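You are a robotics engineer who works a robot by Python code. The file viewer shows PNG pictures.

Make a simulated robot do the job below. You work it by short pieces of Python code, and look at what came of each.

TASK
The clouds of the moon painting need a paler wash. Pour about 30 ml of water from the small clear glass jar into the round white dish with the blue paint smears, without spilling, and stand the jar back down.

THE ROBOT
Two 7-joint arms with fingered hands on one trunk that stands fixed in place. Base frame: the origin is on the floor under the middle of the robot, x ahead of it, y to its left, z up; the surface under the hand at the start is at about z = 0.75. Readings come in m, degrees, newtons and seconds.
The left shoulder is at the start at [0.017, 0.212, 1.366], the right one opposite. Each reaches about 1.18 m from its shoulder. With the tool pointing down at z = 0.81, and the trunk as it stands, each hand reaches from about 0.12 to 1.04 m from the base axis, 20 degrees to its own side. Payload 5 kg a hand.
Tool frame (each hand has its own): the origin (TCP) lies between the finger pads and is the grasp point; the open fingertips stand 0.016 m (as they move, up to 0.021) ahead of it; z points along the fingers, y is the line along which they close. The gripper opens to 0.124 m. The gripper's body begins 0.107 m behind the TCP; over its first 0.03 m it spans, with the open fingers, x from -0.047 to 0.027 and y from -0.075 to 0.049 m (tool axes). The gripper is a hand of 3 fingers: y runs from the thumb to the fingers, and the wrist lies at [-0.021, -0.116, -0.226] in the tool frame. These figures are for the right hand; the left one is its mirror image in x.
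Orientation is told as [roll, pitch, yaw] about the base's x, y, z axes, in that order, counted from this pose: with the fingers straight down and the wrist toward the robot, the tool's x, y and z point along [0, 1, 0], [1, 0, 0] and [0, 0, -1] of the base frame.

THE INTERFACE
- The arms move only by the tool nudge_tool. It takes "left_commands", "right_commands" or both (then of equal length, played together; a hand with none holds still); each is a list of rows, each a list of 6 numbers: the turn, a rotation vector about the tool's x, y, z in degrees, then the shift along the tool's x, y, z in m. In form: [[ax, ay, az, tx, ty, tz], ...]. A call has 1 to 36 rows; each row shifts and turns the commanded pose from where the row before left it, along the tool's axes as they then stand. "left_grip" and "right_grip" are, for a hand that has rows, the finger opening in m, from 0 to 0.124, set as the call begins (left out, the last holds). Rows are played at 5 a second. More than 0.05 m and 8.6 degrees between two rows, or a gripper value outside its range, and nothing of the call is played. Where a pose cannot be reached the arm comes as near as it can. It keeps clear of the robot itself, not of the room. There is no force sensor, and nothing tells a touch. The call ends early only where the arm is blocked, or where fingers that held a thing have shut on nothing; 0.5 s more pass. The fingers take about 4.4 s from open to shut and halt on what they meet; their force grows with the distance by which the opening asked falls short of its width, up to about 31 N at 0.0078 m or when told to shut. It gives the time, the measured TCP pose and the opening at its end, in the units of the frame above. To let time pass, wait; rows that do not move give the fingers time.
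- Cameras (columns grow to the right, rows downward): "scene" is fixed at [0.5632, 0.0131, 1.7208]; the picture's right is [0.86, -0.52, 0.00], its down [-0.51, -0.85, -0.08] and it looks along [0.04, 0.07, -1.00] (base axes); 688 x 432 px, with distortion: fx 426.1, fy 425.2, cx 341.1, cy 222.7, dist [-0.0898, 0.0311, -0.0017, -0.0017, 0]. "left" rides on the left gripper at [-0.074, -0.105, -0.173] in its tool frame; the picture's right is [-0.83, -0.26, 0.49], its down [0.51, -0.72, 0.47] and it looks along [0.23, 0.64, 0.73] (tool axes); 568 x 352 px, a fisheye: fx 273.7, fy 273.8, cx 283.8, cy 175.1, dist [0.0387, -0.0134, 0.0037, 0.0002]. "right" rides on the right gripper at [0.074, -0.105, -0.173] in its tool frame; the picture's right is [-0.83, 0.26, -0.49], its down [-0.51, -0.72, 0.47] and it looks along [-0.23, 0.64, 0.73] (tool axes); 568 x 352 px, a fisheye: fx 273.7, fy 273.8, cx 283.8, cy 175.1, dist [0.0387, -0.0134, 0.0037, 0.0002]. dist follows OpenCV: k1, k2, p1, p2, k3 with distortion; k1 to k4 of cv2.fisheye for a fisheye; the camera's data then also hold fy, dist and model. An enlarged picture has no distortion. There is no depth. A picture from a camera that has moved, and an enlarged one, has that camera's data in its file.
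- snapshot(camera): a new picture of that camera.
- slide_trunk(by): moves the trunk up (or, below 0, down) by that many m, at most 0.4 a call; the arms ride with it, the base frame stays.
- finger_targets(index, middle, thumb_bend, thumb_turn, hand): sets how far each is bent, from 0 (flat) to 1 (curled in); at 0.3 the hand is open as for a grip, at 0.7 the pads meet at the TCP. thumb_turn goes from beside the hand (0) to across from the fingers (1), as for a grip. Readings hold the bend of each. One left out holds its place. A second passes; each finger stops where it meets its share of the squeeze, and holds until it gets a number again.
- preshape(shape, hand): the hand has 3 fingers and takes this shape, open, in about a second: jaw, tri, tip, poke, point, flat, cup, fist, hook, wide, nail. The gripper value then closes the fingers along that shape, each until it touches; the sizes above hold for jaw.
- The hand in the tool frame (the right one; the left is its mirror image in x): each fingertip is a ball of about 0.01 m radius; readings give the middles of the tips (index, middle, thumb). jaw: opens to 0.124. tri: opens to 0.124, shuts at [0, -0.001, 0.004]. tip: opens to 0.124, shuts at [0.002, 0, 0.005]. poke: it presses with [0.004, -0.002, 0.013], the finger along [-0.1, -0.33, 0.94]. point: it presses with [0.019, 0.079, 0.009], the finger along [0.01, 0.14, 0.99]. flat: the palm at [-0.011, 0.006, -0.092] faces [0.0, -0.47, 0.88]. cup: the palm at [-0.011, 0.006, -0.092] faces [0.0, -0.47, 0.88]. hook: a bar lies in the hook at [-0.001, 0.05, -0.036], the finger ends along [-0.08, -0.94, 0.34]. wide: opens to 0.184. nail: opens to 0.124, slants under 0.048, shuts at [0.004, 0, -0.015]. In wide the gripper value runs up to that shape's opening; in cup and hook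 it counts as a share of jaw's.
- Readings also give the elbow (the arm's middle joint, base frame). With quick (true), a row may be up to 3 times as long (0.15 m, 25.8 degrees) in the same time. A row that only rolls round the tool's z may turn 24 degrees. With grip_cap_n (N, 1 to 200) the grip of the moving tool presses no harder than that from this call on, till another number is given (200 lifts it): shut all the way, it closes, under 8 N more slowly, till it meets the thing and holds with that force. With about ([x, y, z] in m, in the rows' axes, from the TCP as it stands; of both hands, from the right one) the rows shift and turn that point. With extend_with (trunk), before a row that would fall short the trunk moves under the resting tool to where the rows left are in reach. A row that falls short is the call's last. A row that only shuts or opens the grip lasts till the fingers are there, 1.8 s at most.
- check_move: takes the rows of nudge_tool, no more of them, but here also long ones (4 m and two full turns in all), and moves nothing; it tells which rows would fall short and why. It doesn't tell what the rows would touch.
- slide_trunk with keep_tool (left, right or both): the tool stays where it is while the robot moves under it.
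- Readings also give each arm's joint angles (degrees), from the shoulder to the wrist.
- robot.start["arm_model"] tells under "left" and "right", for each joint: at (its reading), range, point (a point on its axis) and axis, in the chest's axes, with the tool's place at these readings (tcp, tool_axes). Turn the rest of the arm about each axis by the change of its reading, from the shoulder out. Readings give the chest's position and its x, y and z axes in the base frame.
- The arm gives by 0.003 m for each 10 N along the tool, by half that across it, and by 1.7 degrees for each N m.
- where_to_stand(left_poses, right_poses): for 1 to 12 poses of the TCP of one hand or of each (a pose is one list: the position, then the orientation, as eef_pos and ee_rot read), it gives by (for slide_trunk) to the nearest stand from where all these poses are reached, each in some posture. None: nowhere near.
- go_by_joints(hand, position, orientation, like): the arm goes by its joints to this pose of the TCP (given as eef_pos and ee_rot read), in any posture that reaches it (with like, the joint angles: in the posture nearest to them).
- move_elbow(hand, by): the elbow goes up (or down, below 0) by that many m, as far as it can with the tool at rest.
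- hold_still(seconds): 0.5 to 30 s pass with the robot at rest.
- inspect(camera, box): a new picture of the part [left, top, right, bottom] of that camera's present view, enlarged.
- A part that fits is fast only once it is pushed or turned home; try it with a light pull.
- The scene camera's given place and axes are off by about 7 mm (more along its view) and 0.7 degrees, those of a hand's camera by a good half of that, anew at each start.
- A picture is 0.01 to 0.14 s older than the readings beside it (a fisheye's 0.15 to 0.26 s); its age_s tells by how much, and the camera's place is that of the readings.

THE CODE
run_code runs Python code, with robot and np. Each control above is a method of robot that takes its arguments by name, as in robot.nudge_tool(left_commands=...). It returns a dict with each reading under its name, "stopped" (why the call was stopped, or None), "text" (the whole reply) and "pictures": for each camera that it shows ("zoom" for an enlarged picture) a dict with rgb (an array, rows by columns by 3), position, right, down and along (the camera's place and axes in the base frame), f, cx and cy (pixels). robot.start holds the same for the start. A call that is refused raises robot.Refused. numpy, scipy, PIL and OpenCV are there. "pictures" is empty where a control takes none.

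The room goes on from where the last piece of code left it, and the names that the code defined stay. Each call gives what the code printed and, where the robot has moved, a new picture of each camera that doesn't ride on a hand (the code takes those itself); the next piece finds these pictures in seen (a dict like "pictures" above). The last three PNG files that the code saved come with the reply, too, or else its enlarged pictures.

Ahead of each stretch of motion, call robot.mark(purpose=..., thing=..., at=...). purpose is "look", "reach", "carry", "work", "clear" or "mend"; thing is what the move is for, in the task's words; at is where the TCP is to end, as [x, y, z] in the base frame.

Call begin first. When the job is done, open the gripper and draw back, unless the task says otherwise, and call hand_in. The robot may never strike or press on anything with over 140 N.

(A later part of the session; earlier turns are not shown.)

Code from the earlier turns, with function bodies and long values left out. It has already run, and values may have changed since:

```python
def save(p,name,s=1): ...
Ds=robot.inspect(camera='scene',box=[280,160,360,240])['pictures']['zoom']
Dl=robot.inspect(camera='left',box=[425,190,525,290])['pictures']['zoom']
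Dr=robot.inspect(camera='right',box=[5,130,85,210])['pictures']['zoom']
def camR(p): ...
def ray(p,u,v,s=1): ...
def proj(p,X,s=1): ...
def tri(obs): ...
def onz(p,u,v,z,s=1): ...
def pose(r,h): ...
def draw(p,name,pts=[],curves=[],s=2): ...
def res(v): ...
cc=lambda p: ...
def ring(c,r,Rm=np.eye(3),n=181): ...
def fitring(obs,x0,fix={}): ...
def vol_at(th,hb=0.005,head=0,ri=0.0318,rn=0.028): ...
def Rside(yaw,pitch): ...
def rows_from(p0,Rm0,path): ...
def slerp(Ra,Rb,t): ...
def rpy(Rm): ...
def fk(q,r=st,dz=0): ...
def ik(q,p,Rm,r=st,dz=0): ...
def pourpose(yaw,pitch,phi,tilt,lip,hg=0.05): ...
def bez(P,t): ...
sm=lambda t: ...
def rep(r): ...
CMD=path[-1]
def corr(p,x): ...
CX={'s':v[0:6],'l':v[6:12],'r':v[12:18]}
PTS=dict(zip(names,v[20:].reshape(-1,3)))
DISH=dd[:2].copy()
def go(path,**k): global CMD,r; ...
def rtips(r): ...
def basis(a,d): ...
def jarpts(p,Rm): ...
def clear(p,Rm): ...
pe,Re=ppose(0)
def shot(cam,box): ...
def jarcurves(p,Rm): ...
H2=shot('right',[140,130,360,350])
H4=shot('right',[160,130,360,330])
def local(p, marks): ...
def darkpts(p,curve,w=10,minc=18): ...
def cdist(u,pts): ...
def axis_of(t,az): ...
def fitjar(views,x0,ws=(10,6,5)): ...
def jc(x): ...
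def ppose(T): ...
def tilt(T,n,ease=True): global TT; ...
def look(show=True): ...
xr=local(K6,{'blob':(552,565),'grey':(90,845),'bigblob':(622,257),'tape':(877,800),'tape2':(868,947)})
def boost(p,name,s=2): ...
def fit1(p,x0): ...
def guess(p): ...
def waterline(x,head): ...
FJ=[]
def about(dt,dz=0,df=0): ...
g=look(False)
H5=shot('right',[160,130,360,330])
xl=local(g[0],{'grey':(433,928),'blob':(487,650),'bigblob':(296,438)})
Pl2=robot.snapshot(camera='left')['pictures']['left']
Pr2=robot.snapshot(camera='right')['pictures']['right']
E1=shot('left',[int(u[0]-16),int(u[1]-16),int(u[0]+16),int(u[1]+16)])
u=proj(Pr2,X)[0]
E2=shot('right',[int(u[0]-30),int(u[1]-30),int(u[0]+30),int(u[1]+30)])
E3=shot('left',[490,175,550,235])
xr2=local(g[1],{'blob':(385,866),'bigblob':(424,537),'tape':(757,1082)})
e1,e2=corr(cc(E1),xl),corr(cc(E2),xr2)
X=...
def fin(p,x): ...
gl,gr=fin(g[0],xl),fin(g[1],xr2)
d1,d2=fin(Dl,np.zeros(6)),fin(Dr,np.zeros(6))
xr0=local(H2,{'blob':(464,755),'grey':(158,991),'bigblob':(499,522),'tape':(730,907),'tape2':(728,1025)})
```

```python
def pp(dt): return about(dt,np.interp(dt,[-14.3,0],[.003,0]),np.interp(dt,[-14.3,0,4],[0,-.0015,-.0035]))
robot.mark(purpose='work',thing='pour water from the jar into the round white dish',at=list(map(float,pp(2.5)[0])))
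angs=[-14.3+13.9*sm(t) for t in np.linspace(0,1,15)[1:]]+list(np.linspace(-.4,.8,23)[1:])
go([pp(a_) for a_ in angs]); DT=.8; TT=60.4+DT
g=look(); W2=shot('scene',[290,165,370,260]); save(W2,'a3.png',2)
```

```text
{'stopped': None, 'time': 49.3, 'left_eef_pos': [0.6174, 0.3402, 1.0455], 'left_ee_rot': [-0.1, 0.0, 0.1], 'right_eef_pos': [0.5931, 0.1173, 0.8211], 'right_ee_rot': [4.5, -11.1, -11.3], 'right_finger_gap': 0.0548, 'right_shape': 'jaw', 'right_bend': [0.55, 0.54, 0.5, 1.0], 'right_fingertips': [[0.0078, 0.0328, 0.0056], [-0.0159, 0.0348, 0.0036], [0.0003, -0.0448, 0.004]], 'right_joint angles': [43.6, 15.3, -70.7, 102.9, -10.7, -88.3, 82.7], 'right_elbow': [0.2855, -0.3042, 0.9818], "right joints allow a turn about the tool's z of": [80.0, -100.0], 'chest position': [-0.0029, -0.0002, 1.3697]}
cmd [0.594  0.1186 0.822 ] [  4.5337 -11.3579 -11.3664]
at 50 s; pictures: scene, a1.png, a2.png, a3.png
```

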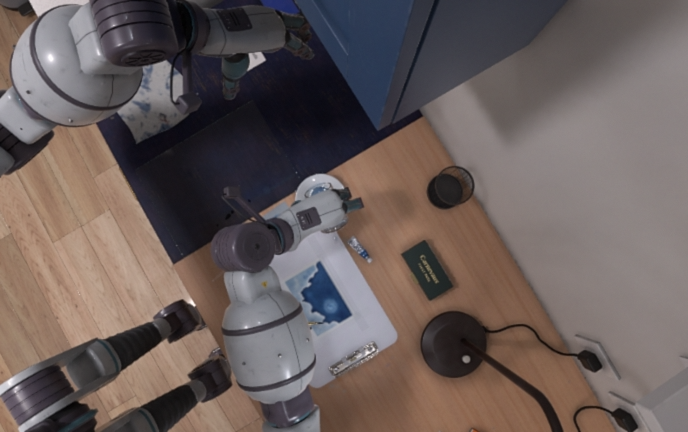

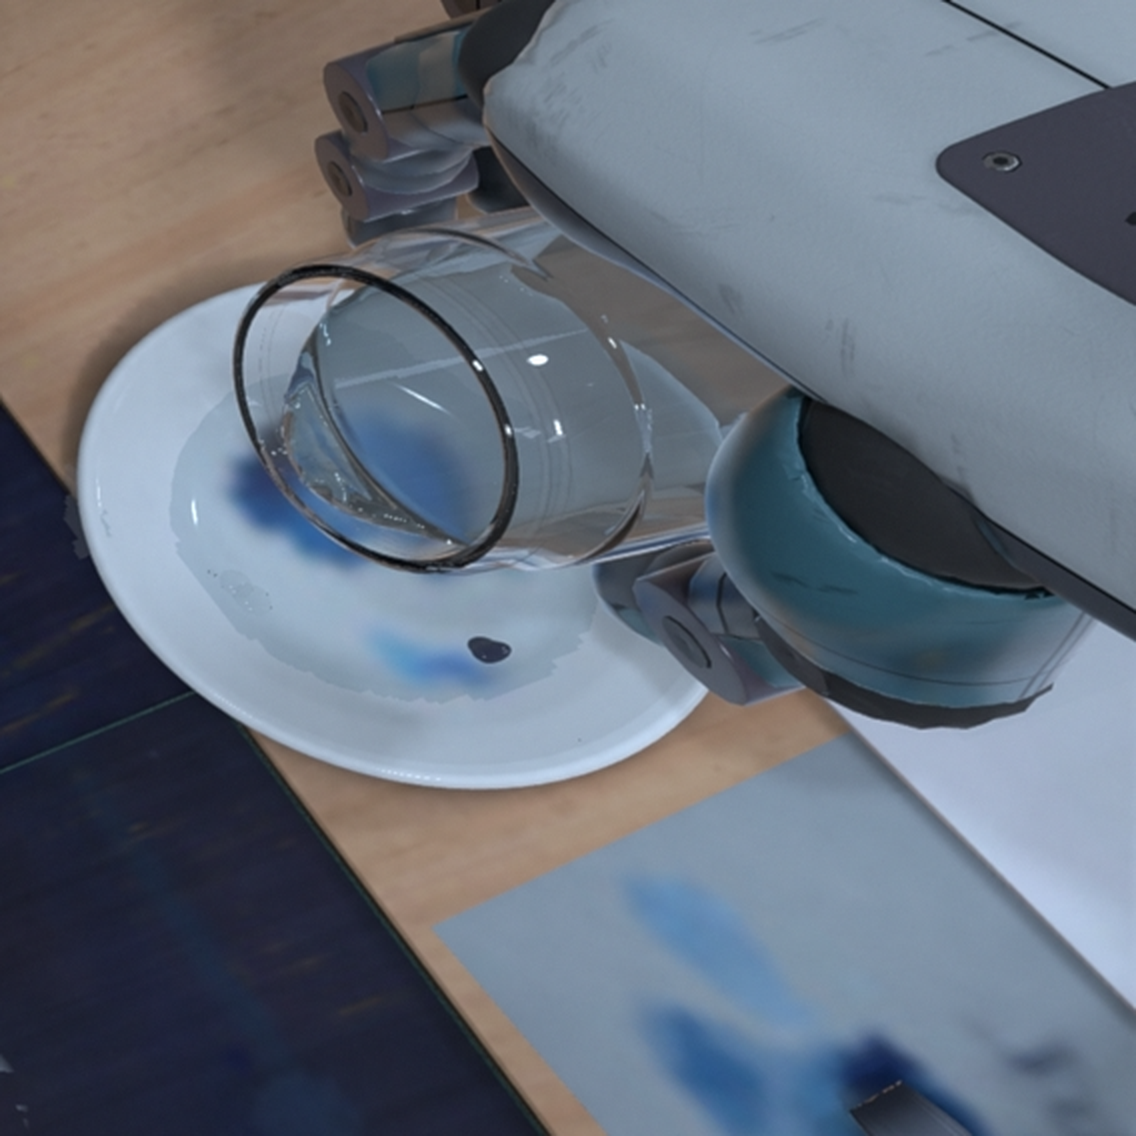

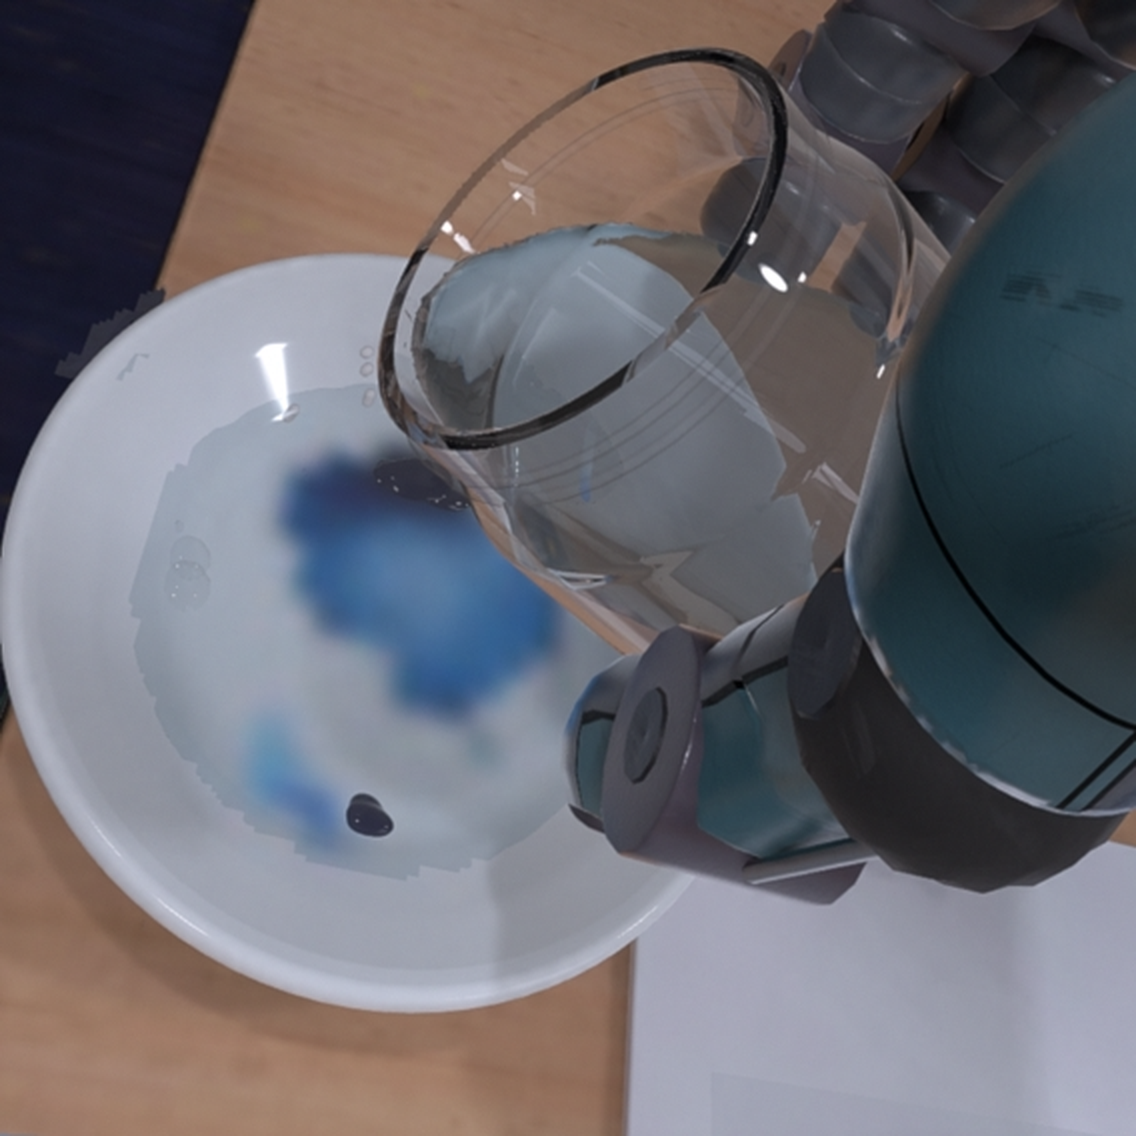

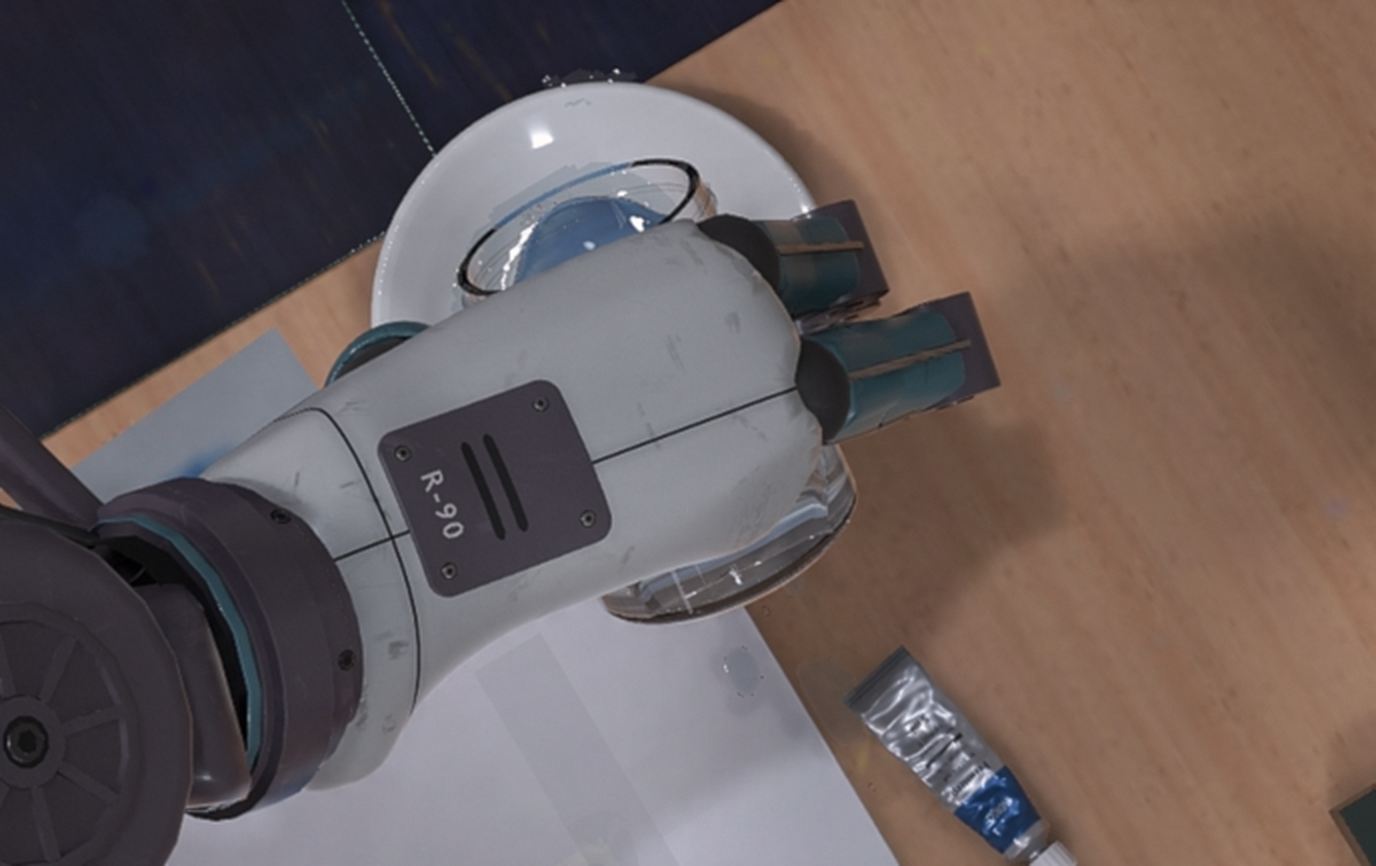

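```python
go([pp(a_) for a_ in np.linspace(.8,2.8,37)[1:]]); DT=2.8; TT=60.4+DT
g=look(); W2=shot('scene',[290,165,370,260]); save(W2,'a3.png',2)
p=corr(cc(g[1]),xr); x0=guess(p); x,n_,e=fit1(p,x0); print('rigid',x0[3].round(2),'fit',x[3:5].round(2),(x[:3]-x0[:3])*1000)
```

```text
{'stopped': None, 'time': 57.4, 'left_eef_pos': [0.6174, 0.3403, 1.0455], 'left_ee_rot': [-0.1, 0.0, 0.1], 'right_eef_pos': [0.5955, 0.1173, 0.8206], 'right_ee_rot': [2.8, -11.6, -11.0], 'right_finger_gap': 0.0548, 'right_shape': 'jaw', 'right_bend': [0.55, 0.54, 0.5, 1.0], 'right_fingertips': [[0.0078, 0.0328, 0.0056], [-0.0159, 0.0348, 0.0036], [0.0003, -0.0448, 0.004]], 'right_joint angles': [43.9, 14.7, -71.0, 102.2, -11.2, -89.4, 81.6], 'right_elbow': [0.2866, -0.3017, 0.9806], "right joints allow a turn about the tool's z of": [80.0, -280.0], 'chest position': [-0.0029, -0.0001, 1.3697]}
cmd [0.5941 0.1196 0.8213] [  2.5048 -11.5727 -10.9631]
rigid 61.93 fit [62.94 84.56] [ 0.3489  0.2844 -0.8144]
at 58 s; pictures: scene, a1.png, a2.png, a3.png
```

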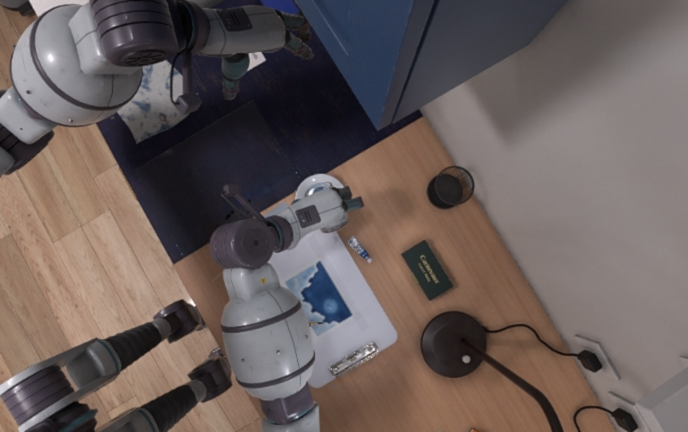

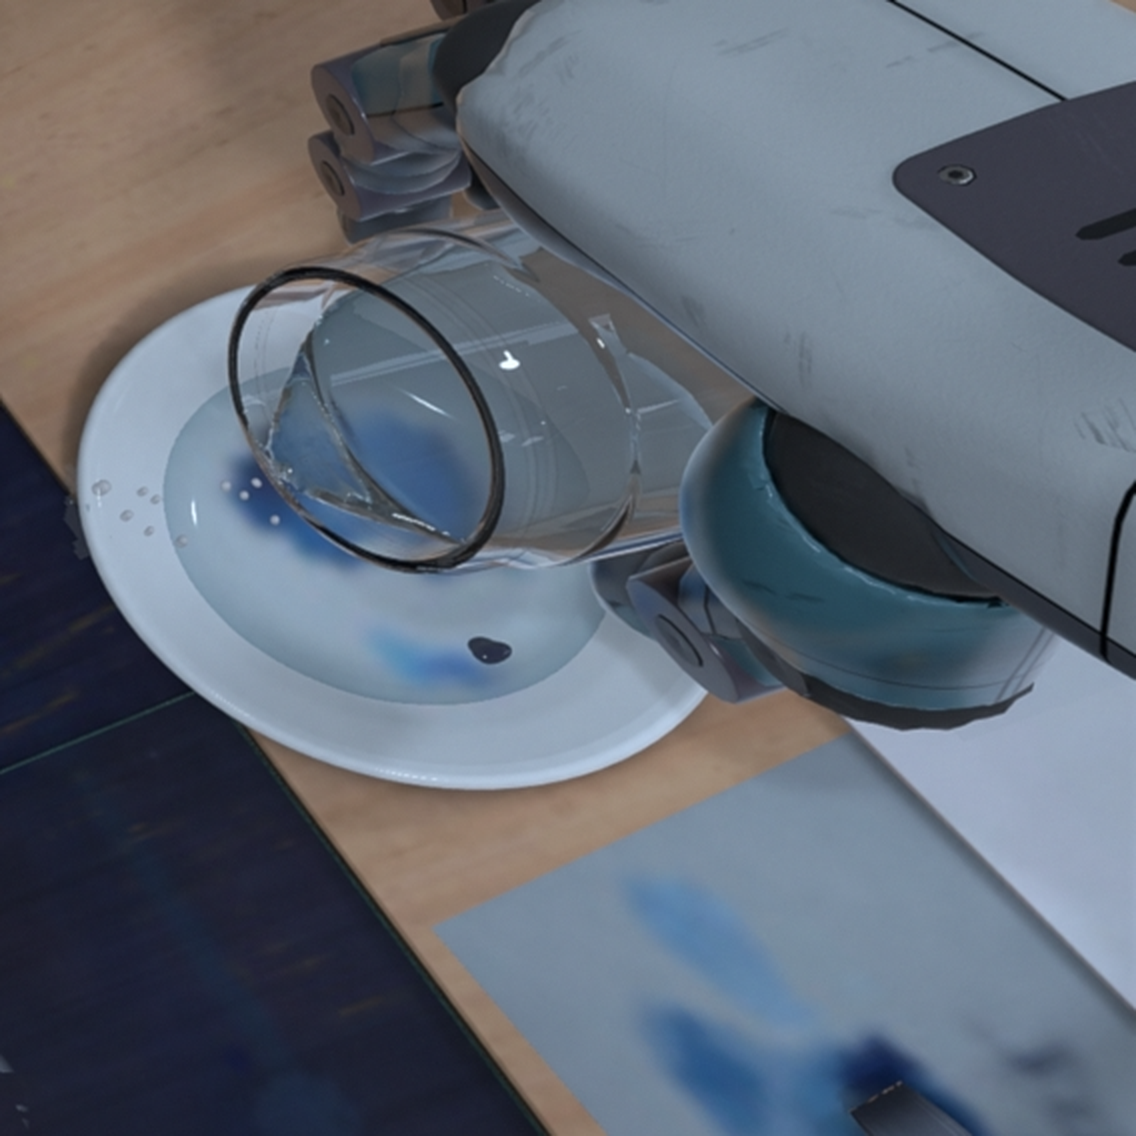

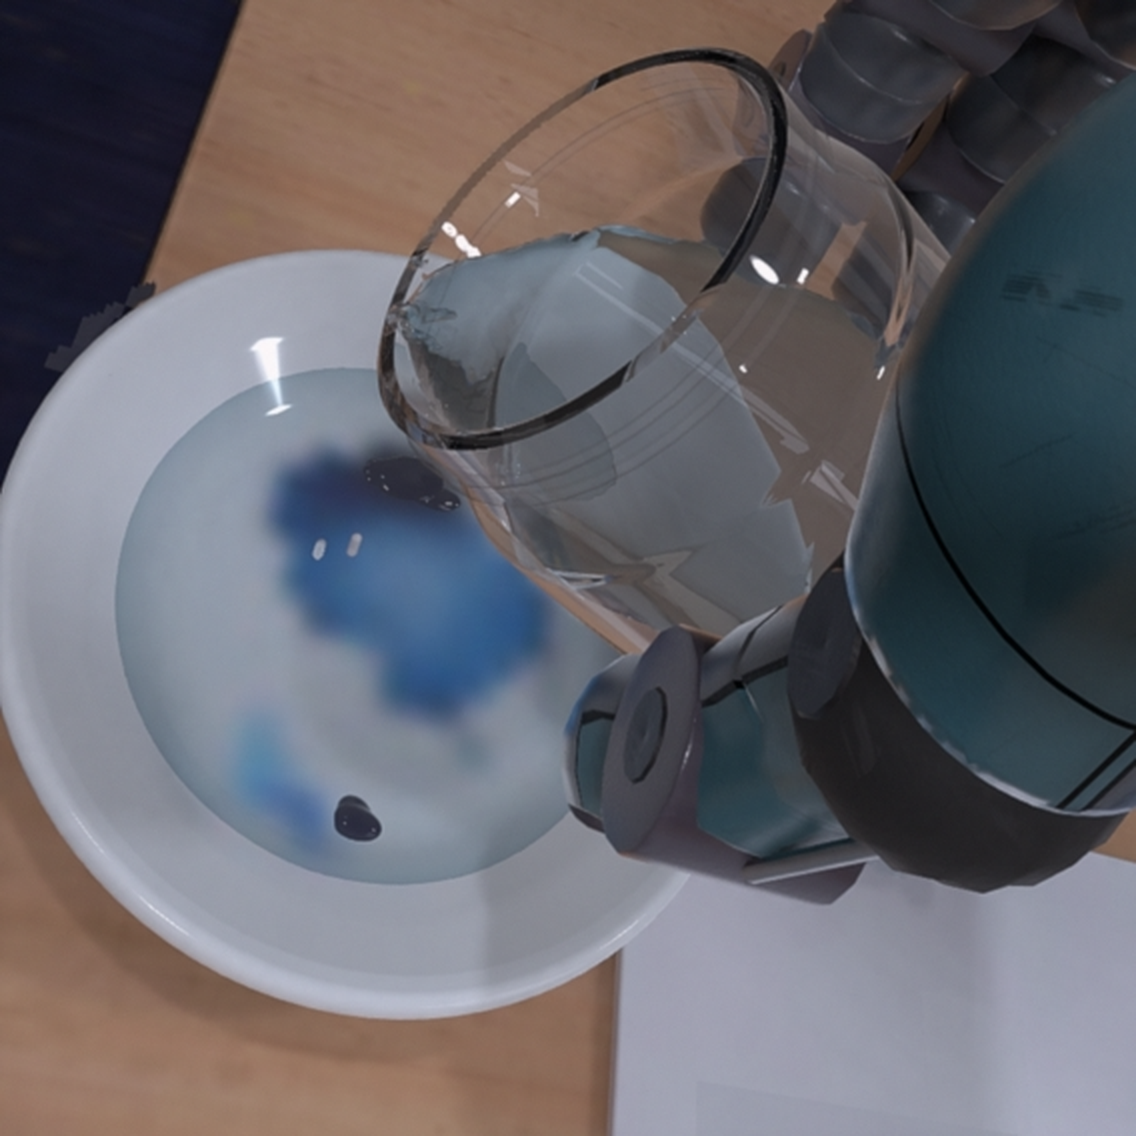

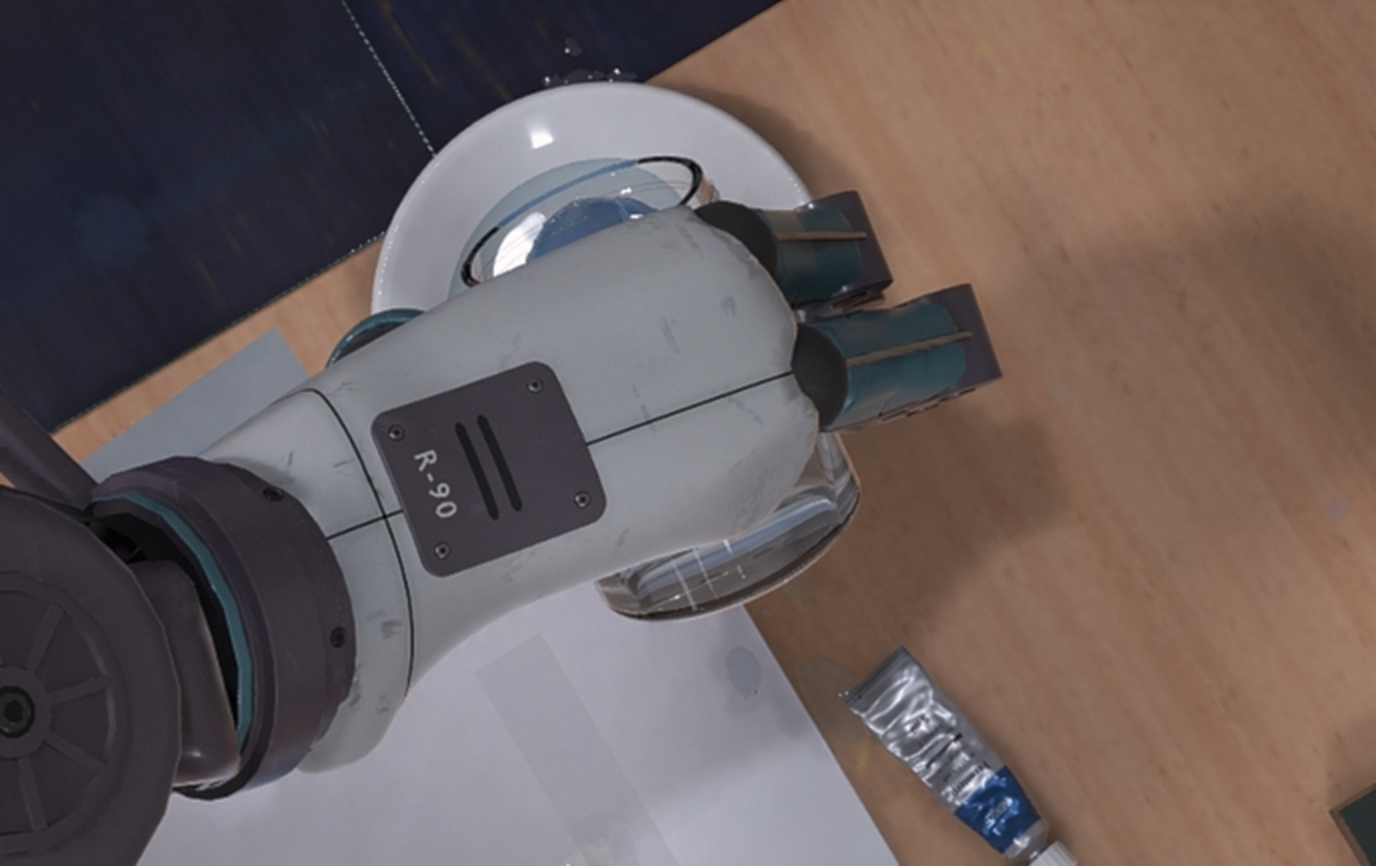

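```python
xr2=local(g[1],{'blob':(357,819),'bigblob':(404,479),'tape':(697,1083)})
gl,gr=fin(g[0],xl),fin(g[1],xr2)
print('pool',fitring([(gl,[(163,492),(437,705)]),(gr,[(115,603),(397,885),(337,368)]),(W2,[(609,158)])],[.59,.15,.75,.04],{0:.5936,1:.1496}))
g=look()
```

```text
[-0.0046  0.0001 -0.0012] [0.0284 0.0099 0.088 ] 15.1451763551202
pool (array([0.5936, 0.1496, 0.7531, 0.0406]), np.float64(0.16790466254650518))
at 58 s; pictures: a1.png, a2.png, a3.png
```

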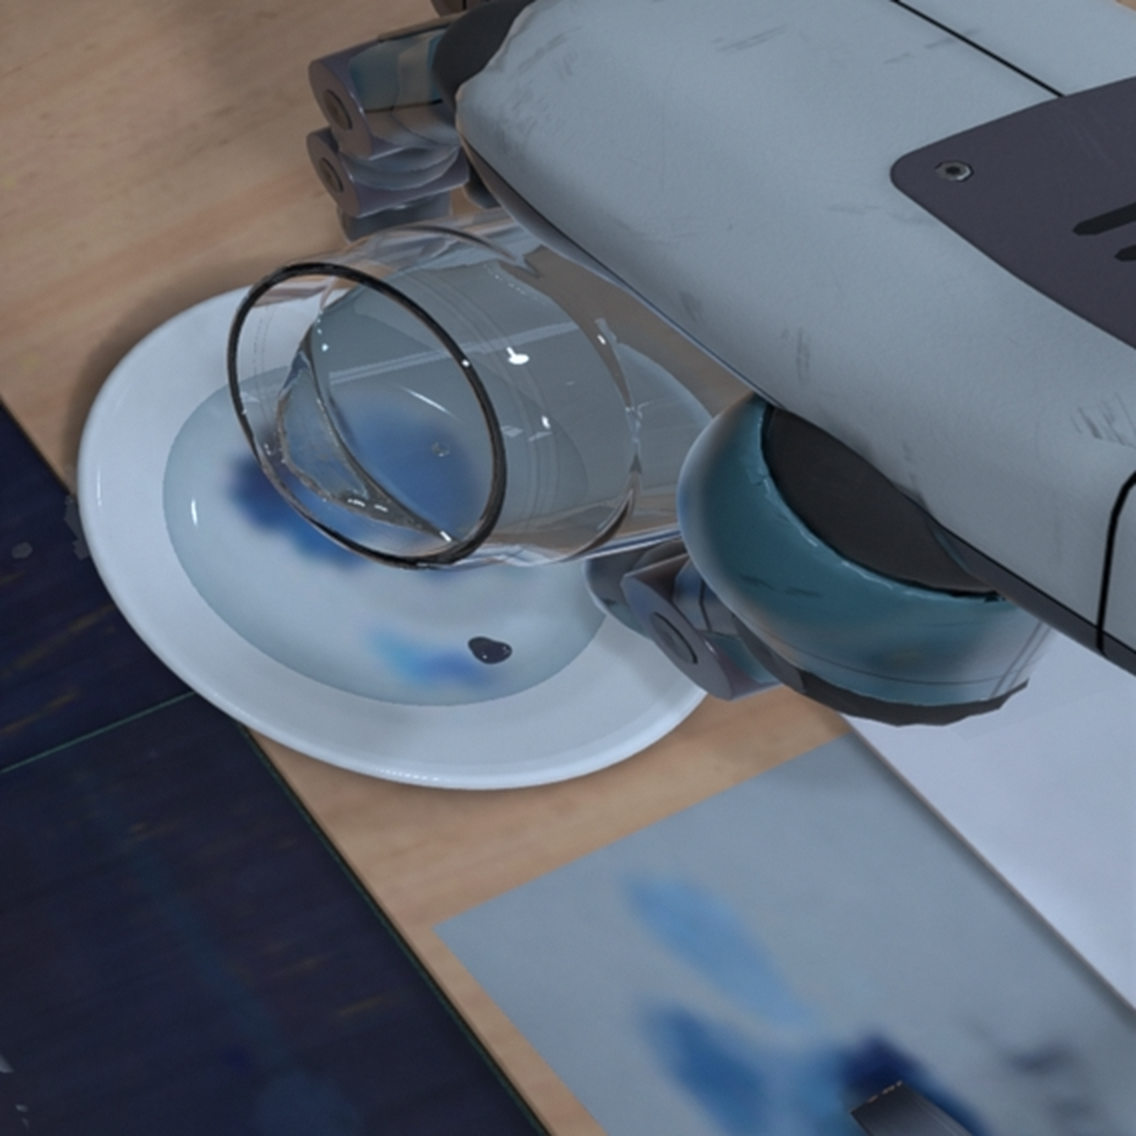

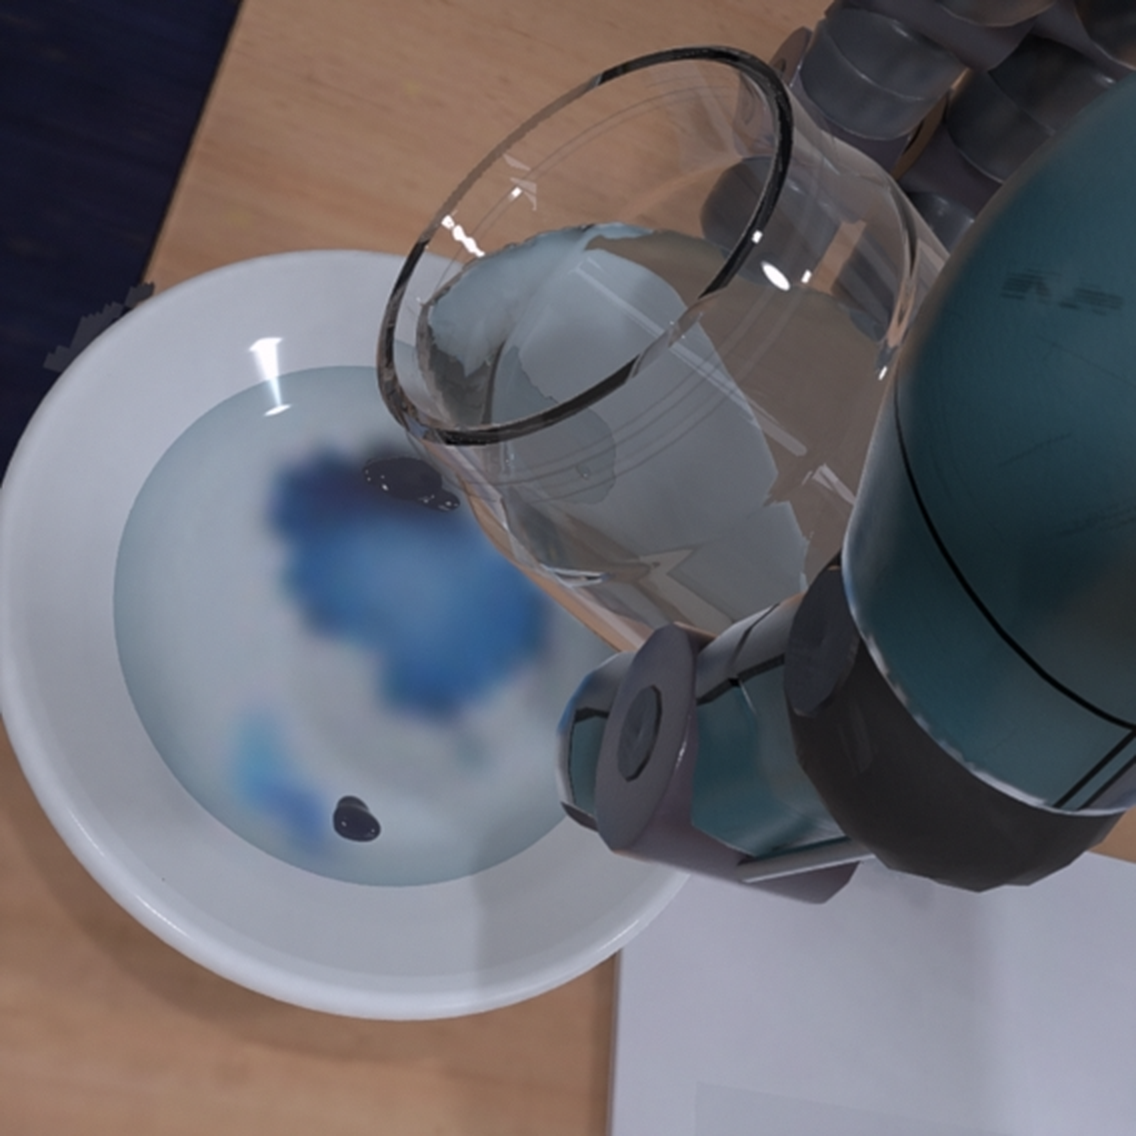

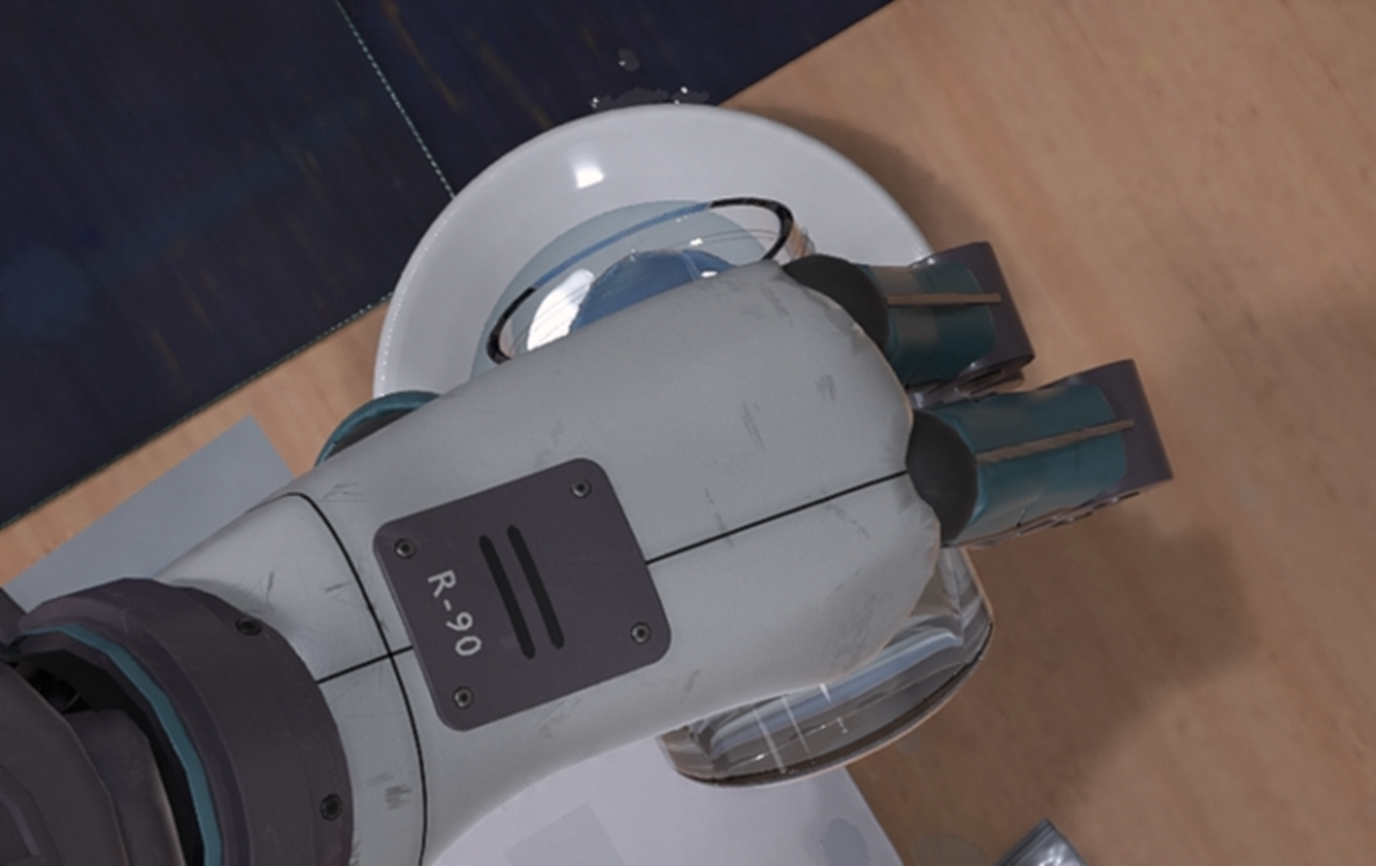

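```python
p=corr(cc(g[1]),xr); x0=guess(p); x,n_,e=fit1(p,x0); print('rigid',x0[3].round(2),'fit',x[3:5].round(2),(x[:3]-x0[:3])*1000)
add=float(np.clip(63.35-x[3],.5,1.0)); print(add)
go([pp(a_) for a_ in list(np.linspace(DT,DT+add,15)[1:])+[DT+add]*4]); DT+=add; TT=60.4+DT
g=look()
p=corr(cc(g[1]),xr); x0=guess(p); x,n_,e=fit1(p,x0); print('rigid',x0[3].round(2),'fit',x[3:5].round(2),(x[:3]-x0[:3])*1000)
```

```text
rigid 61.93 fit [61.99 84.36] [0.2125 0.3527 0.0544]
1.0
{'stopped': None, 'time': 62.1, 'left_eef_pos': [0.6174, 0.3402, 1.0455], 'left_ee_rot': [-0.1, 0.0, 0.1], 'right_eef_pos': [0.5936, 0.1175, 0.8228], 'right_ee_rot': [1.8, -11.8, -10.9], 'right_finger_gap': 0.055, 'right_shape': 'jaw', 'right_bend': [0.55, 0.54, 0.5, 1.0], 'right_fingertips': [[0.0092, 0.0333, 0.0045], [-0.0154, 0.0351, 0.005], [0.0003, -0.0448, 0.004]], 'right_joint angles': [44.1, 14.3, -71.3, 102.0, -11.5, -90.4, 81.0], 'right_elbow': [0.287, -0.2965, 0.9802], "right joints allow a turn about the tool's z of": [80.0, -270.0], 'chest position': [-0.0029, -0.0002, 1.3697]}
cmd [0.5941 0.12   0.8209] [  1.4892 -11.6748 -10.7584]
rigid 62.97 fit [62.78 85.57] [-0.8599 -0.2415  0.5461]
at 62 s; pictures: scene, a1.png, a2.png, a3.png
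```

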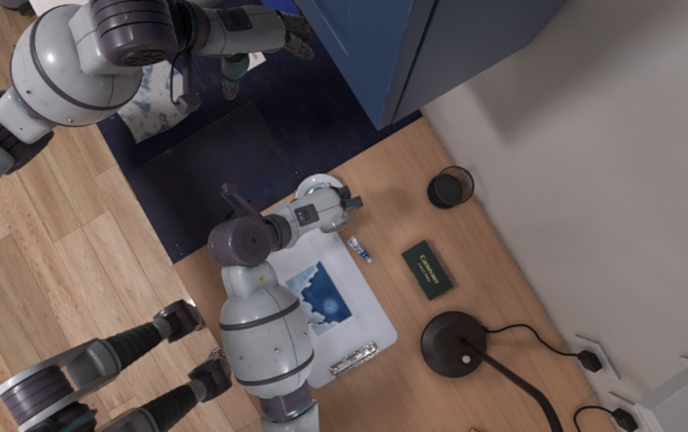

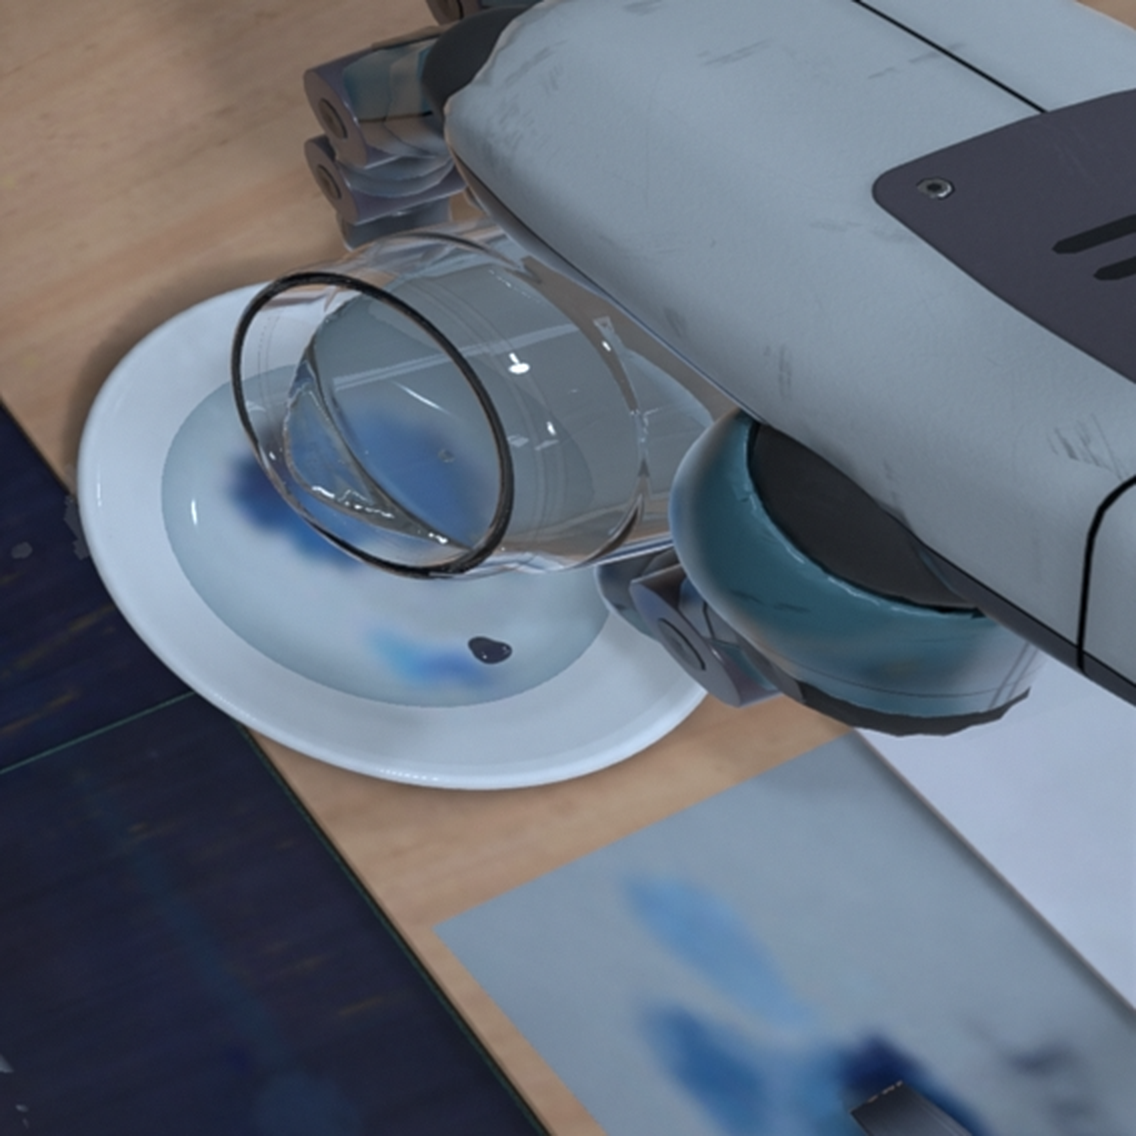

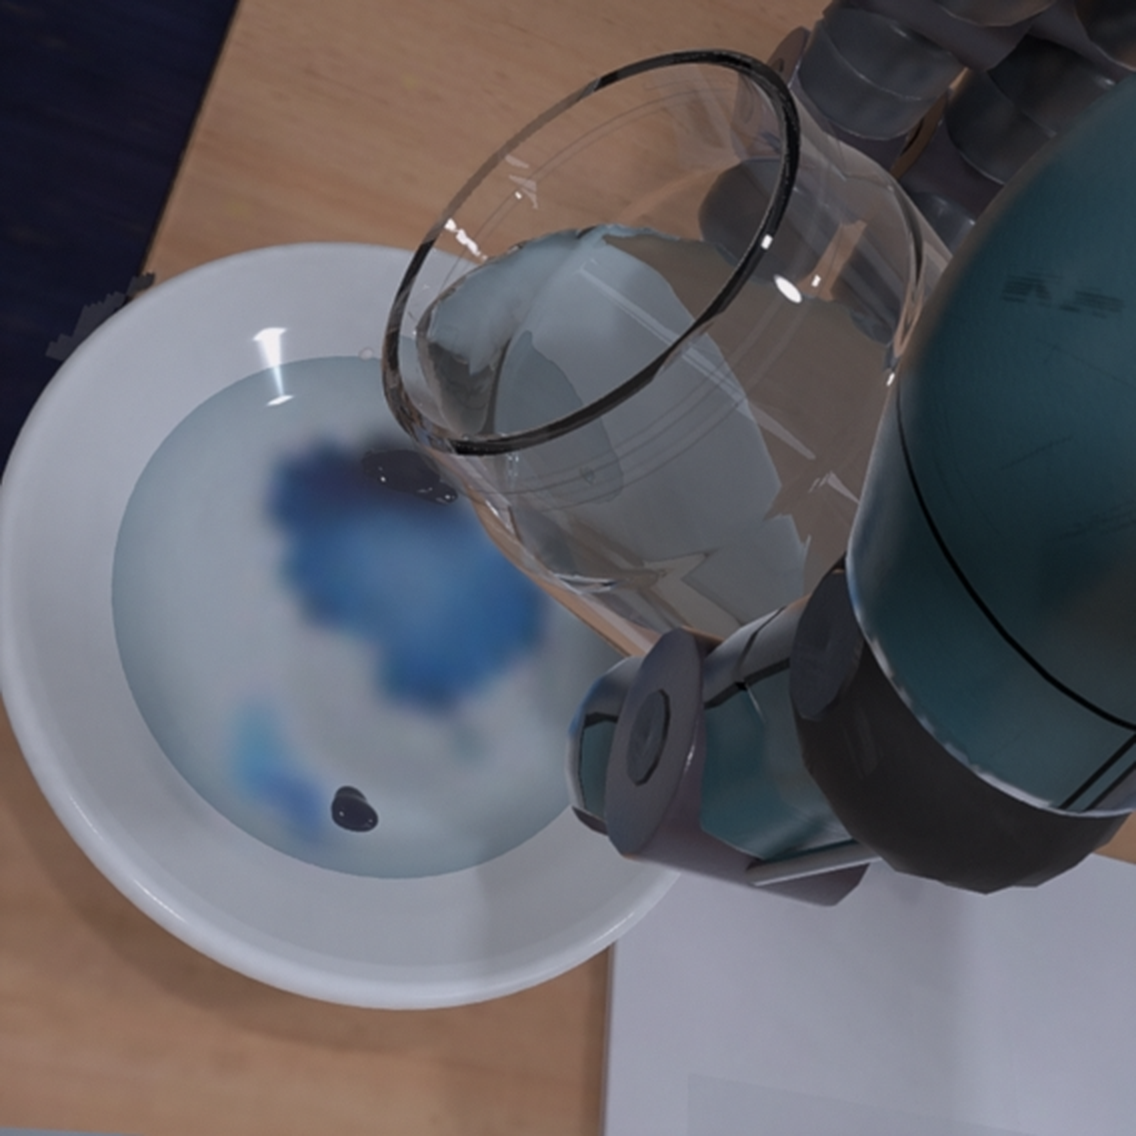

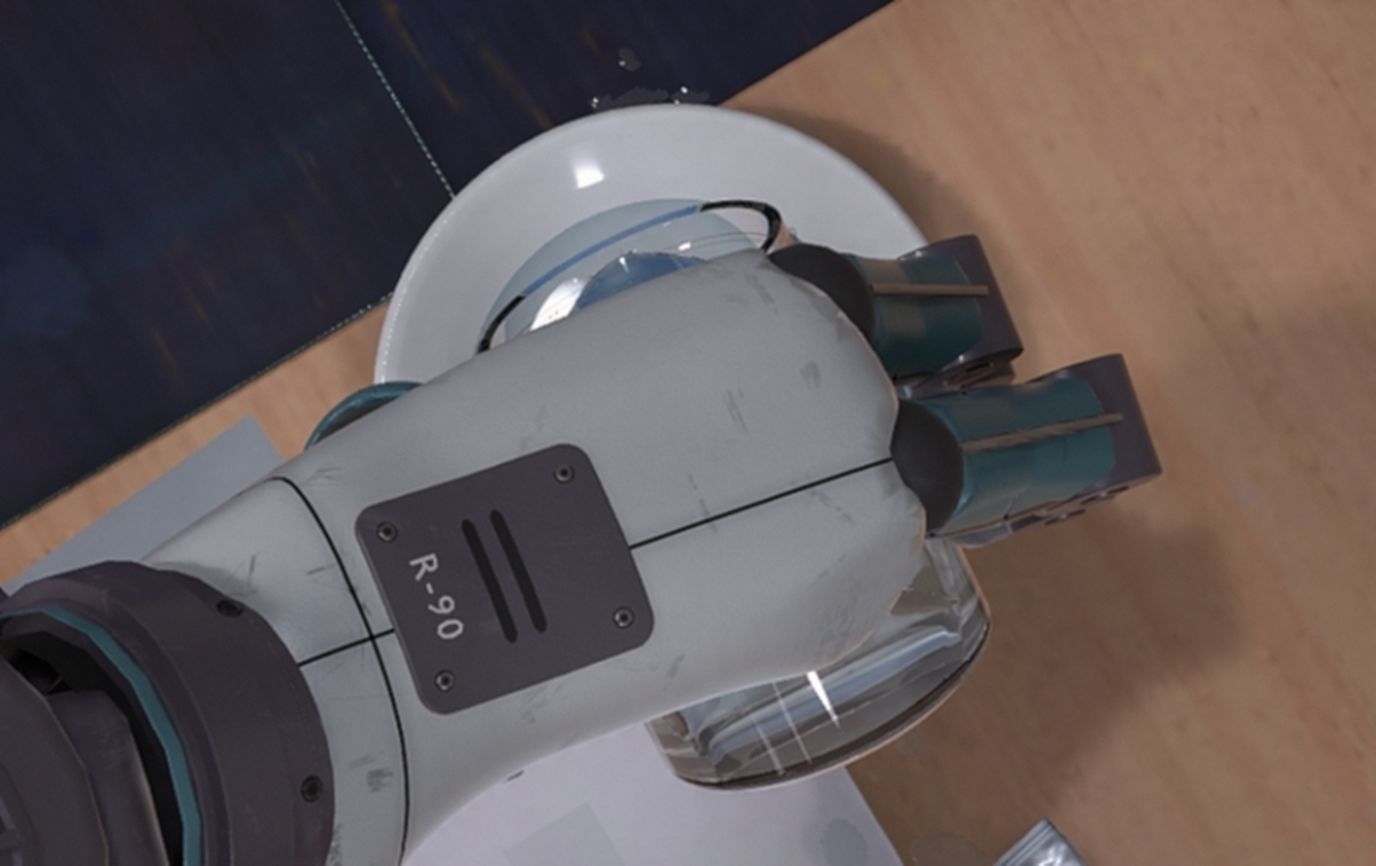

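```python
pa,Ra=CMD
print(vol_at(56.46,head=-.0015,ri=.0314,rn=.0278)-vol_at(62.8,head=-.0015,ri=.0314,rn=.0278))
back=[(bez([pa,pa+[-.001,-.02,.018],pe+[0,0,.002],pe],sm(t)),slerp(Ra,Re,sm(t))) for t in np.linspace(0,1,19)[1:]]
cl=[np.round(clear(*w_)[:2],3).tolist() for w_ in back];print(cl)
assert min(c_[0] for c_ in cl)>=.004
robot.mark(purpose='work',thing='pour water from the jar into the round white dish',at=list(map(float,pe)))
go(back)
U3=shot('right',[160,130,360,330]);U4=shot('left',[440,140,560,260]);U5=shot('scene',[290,165,370,260])
save(U3,'a1.png',2);save(U4,'a2.png',2);save(U5,'a3.png',2)
```

```text
31.205796225269978
[[0.005, 0.019], [0.006, 0.019], [0.007, 0.021], [0.008, 0.022], [0.01, 0.024], [0.013, 0.026], [0.016, 0.028], [0.019, 0.031], [0.023, 0.034], [0.026, 0.037], [0.029, 0.039], [0.031, 0.042], [0.033, 0.045], [0.035, 0.047], [0.036, 0.049], [0.036, 0.051], [0.036, 0.051], [0.036, 0.051]]
{'stopped': None, 'time': 66.4, 'left_eef_pos': [0.6173, 0.3402, 1.0456], 'left_ee_rot': [-0.1, 0.0, 0.1], 'right_eef_pos': [0.591, 0.0901, 0.8462], 'right_ee_rot': [65.0, -0.4, -18.2], 'right_finger_gap': 0.0548, 'right_shape': 'jaw', 'right_bend': [0.55, 0.54, 0.5, 1.0], 'right_fingertips': [[0.0092, 0.0333, 0.0045], [-0.0154, 0.0351, 0.005], [-0.0003, -0.0449, 0.0034]], 'right_joint angles': [21.5, 27.8, -49.8, 106.3, -14.8, -28.3, 118.2], 'right_elbow': [0.1233, -0.4122, 0.9443], "right joints allow a turn about the tool's z of": [150.0, -310.0], 'chest position': [-0.0027, -0.0001, 1.3695]}
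cmd [0.5906 0.0924 0.845 ] [ 65.   0. -18.]
at 66 s; pictures: scene, a1.png, a2.png, a3.png
```

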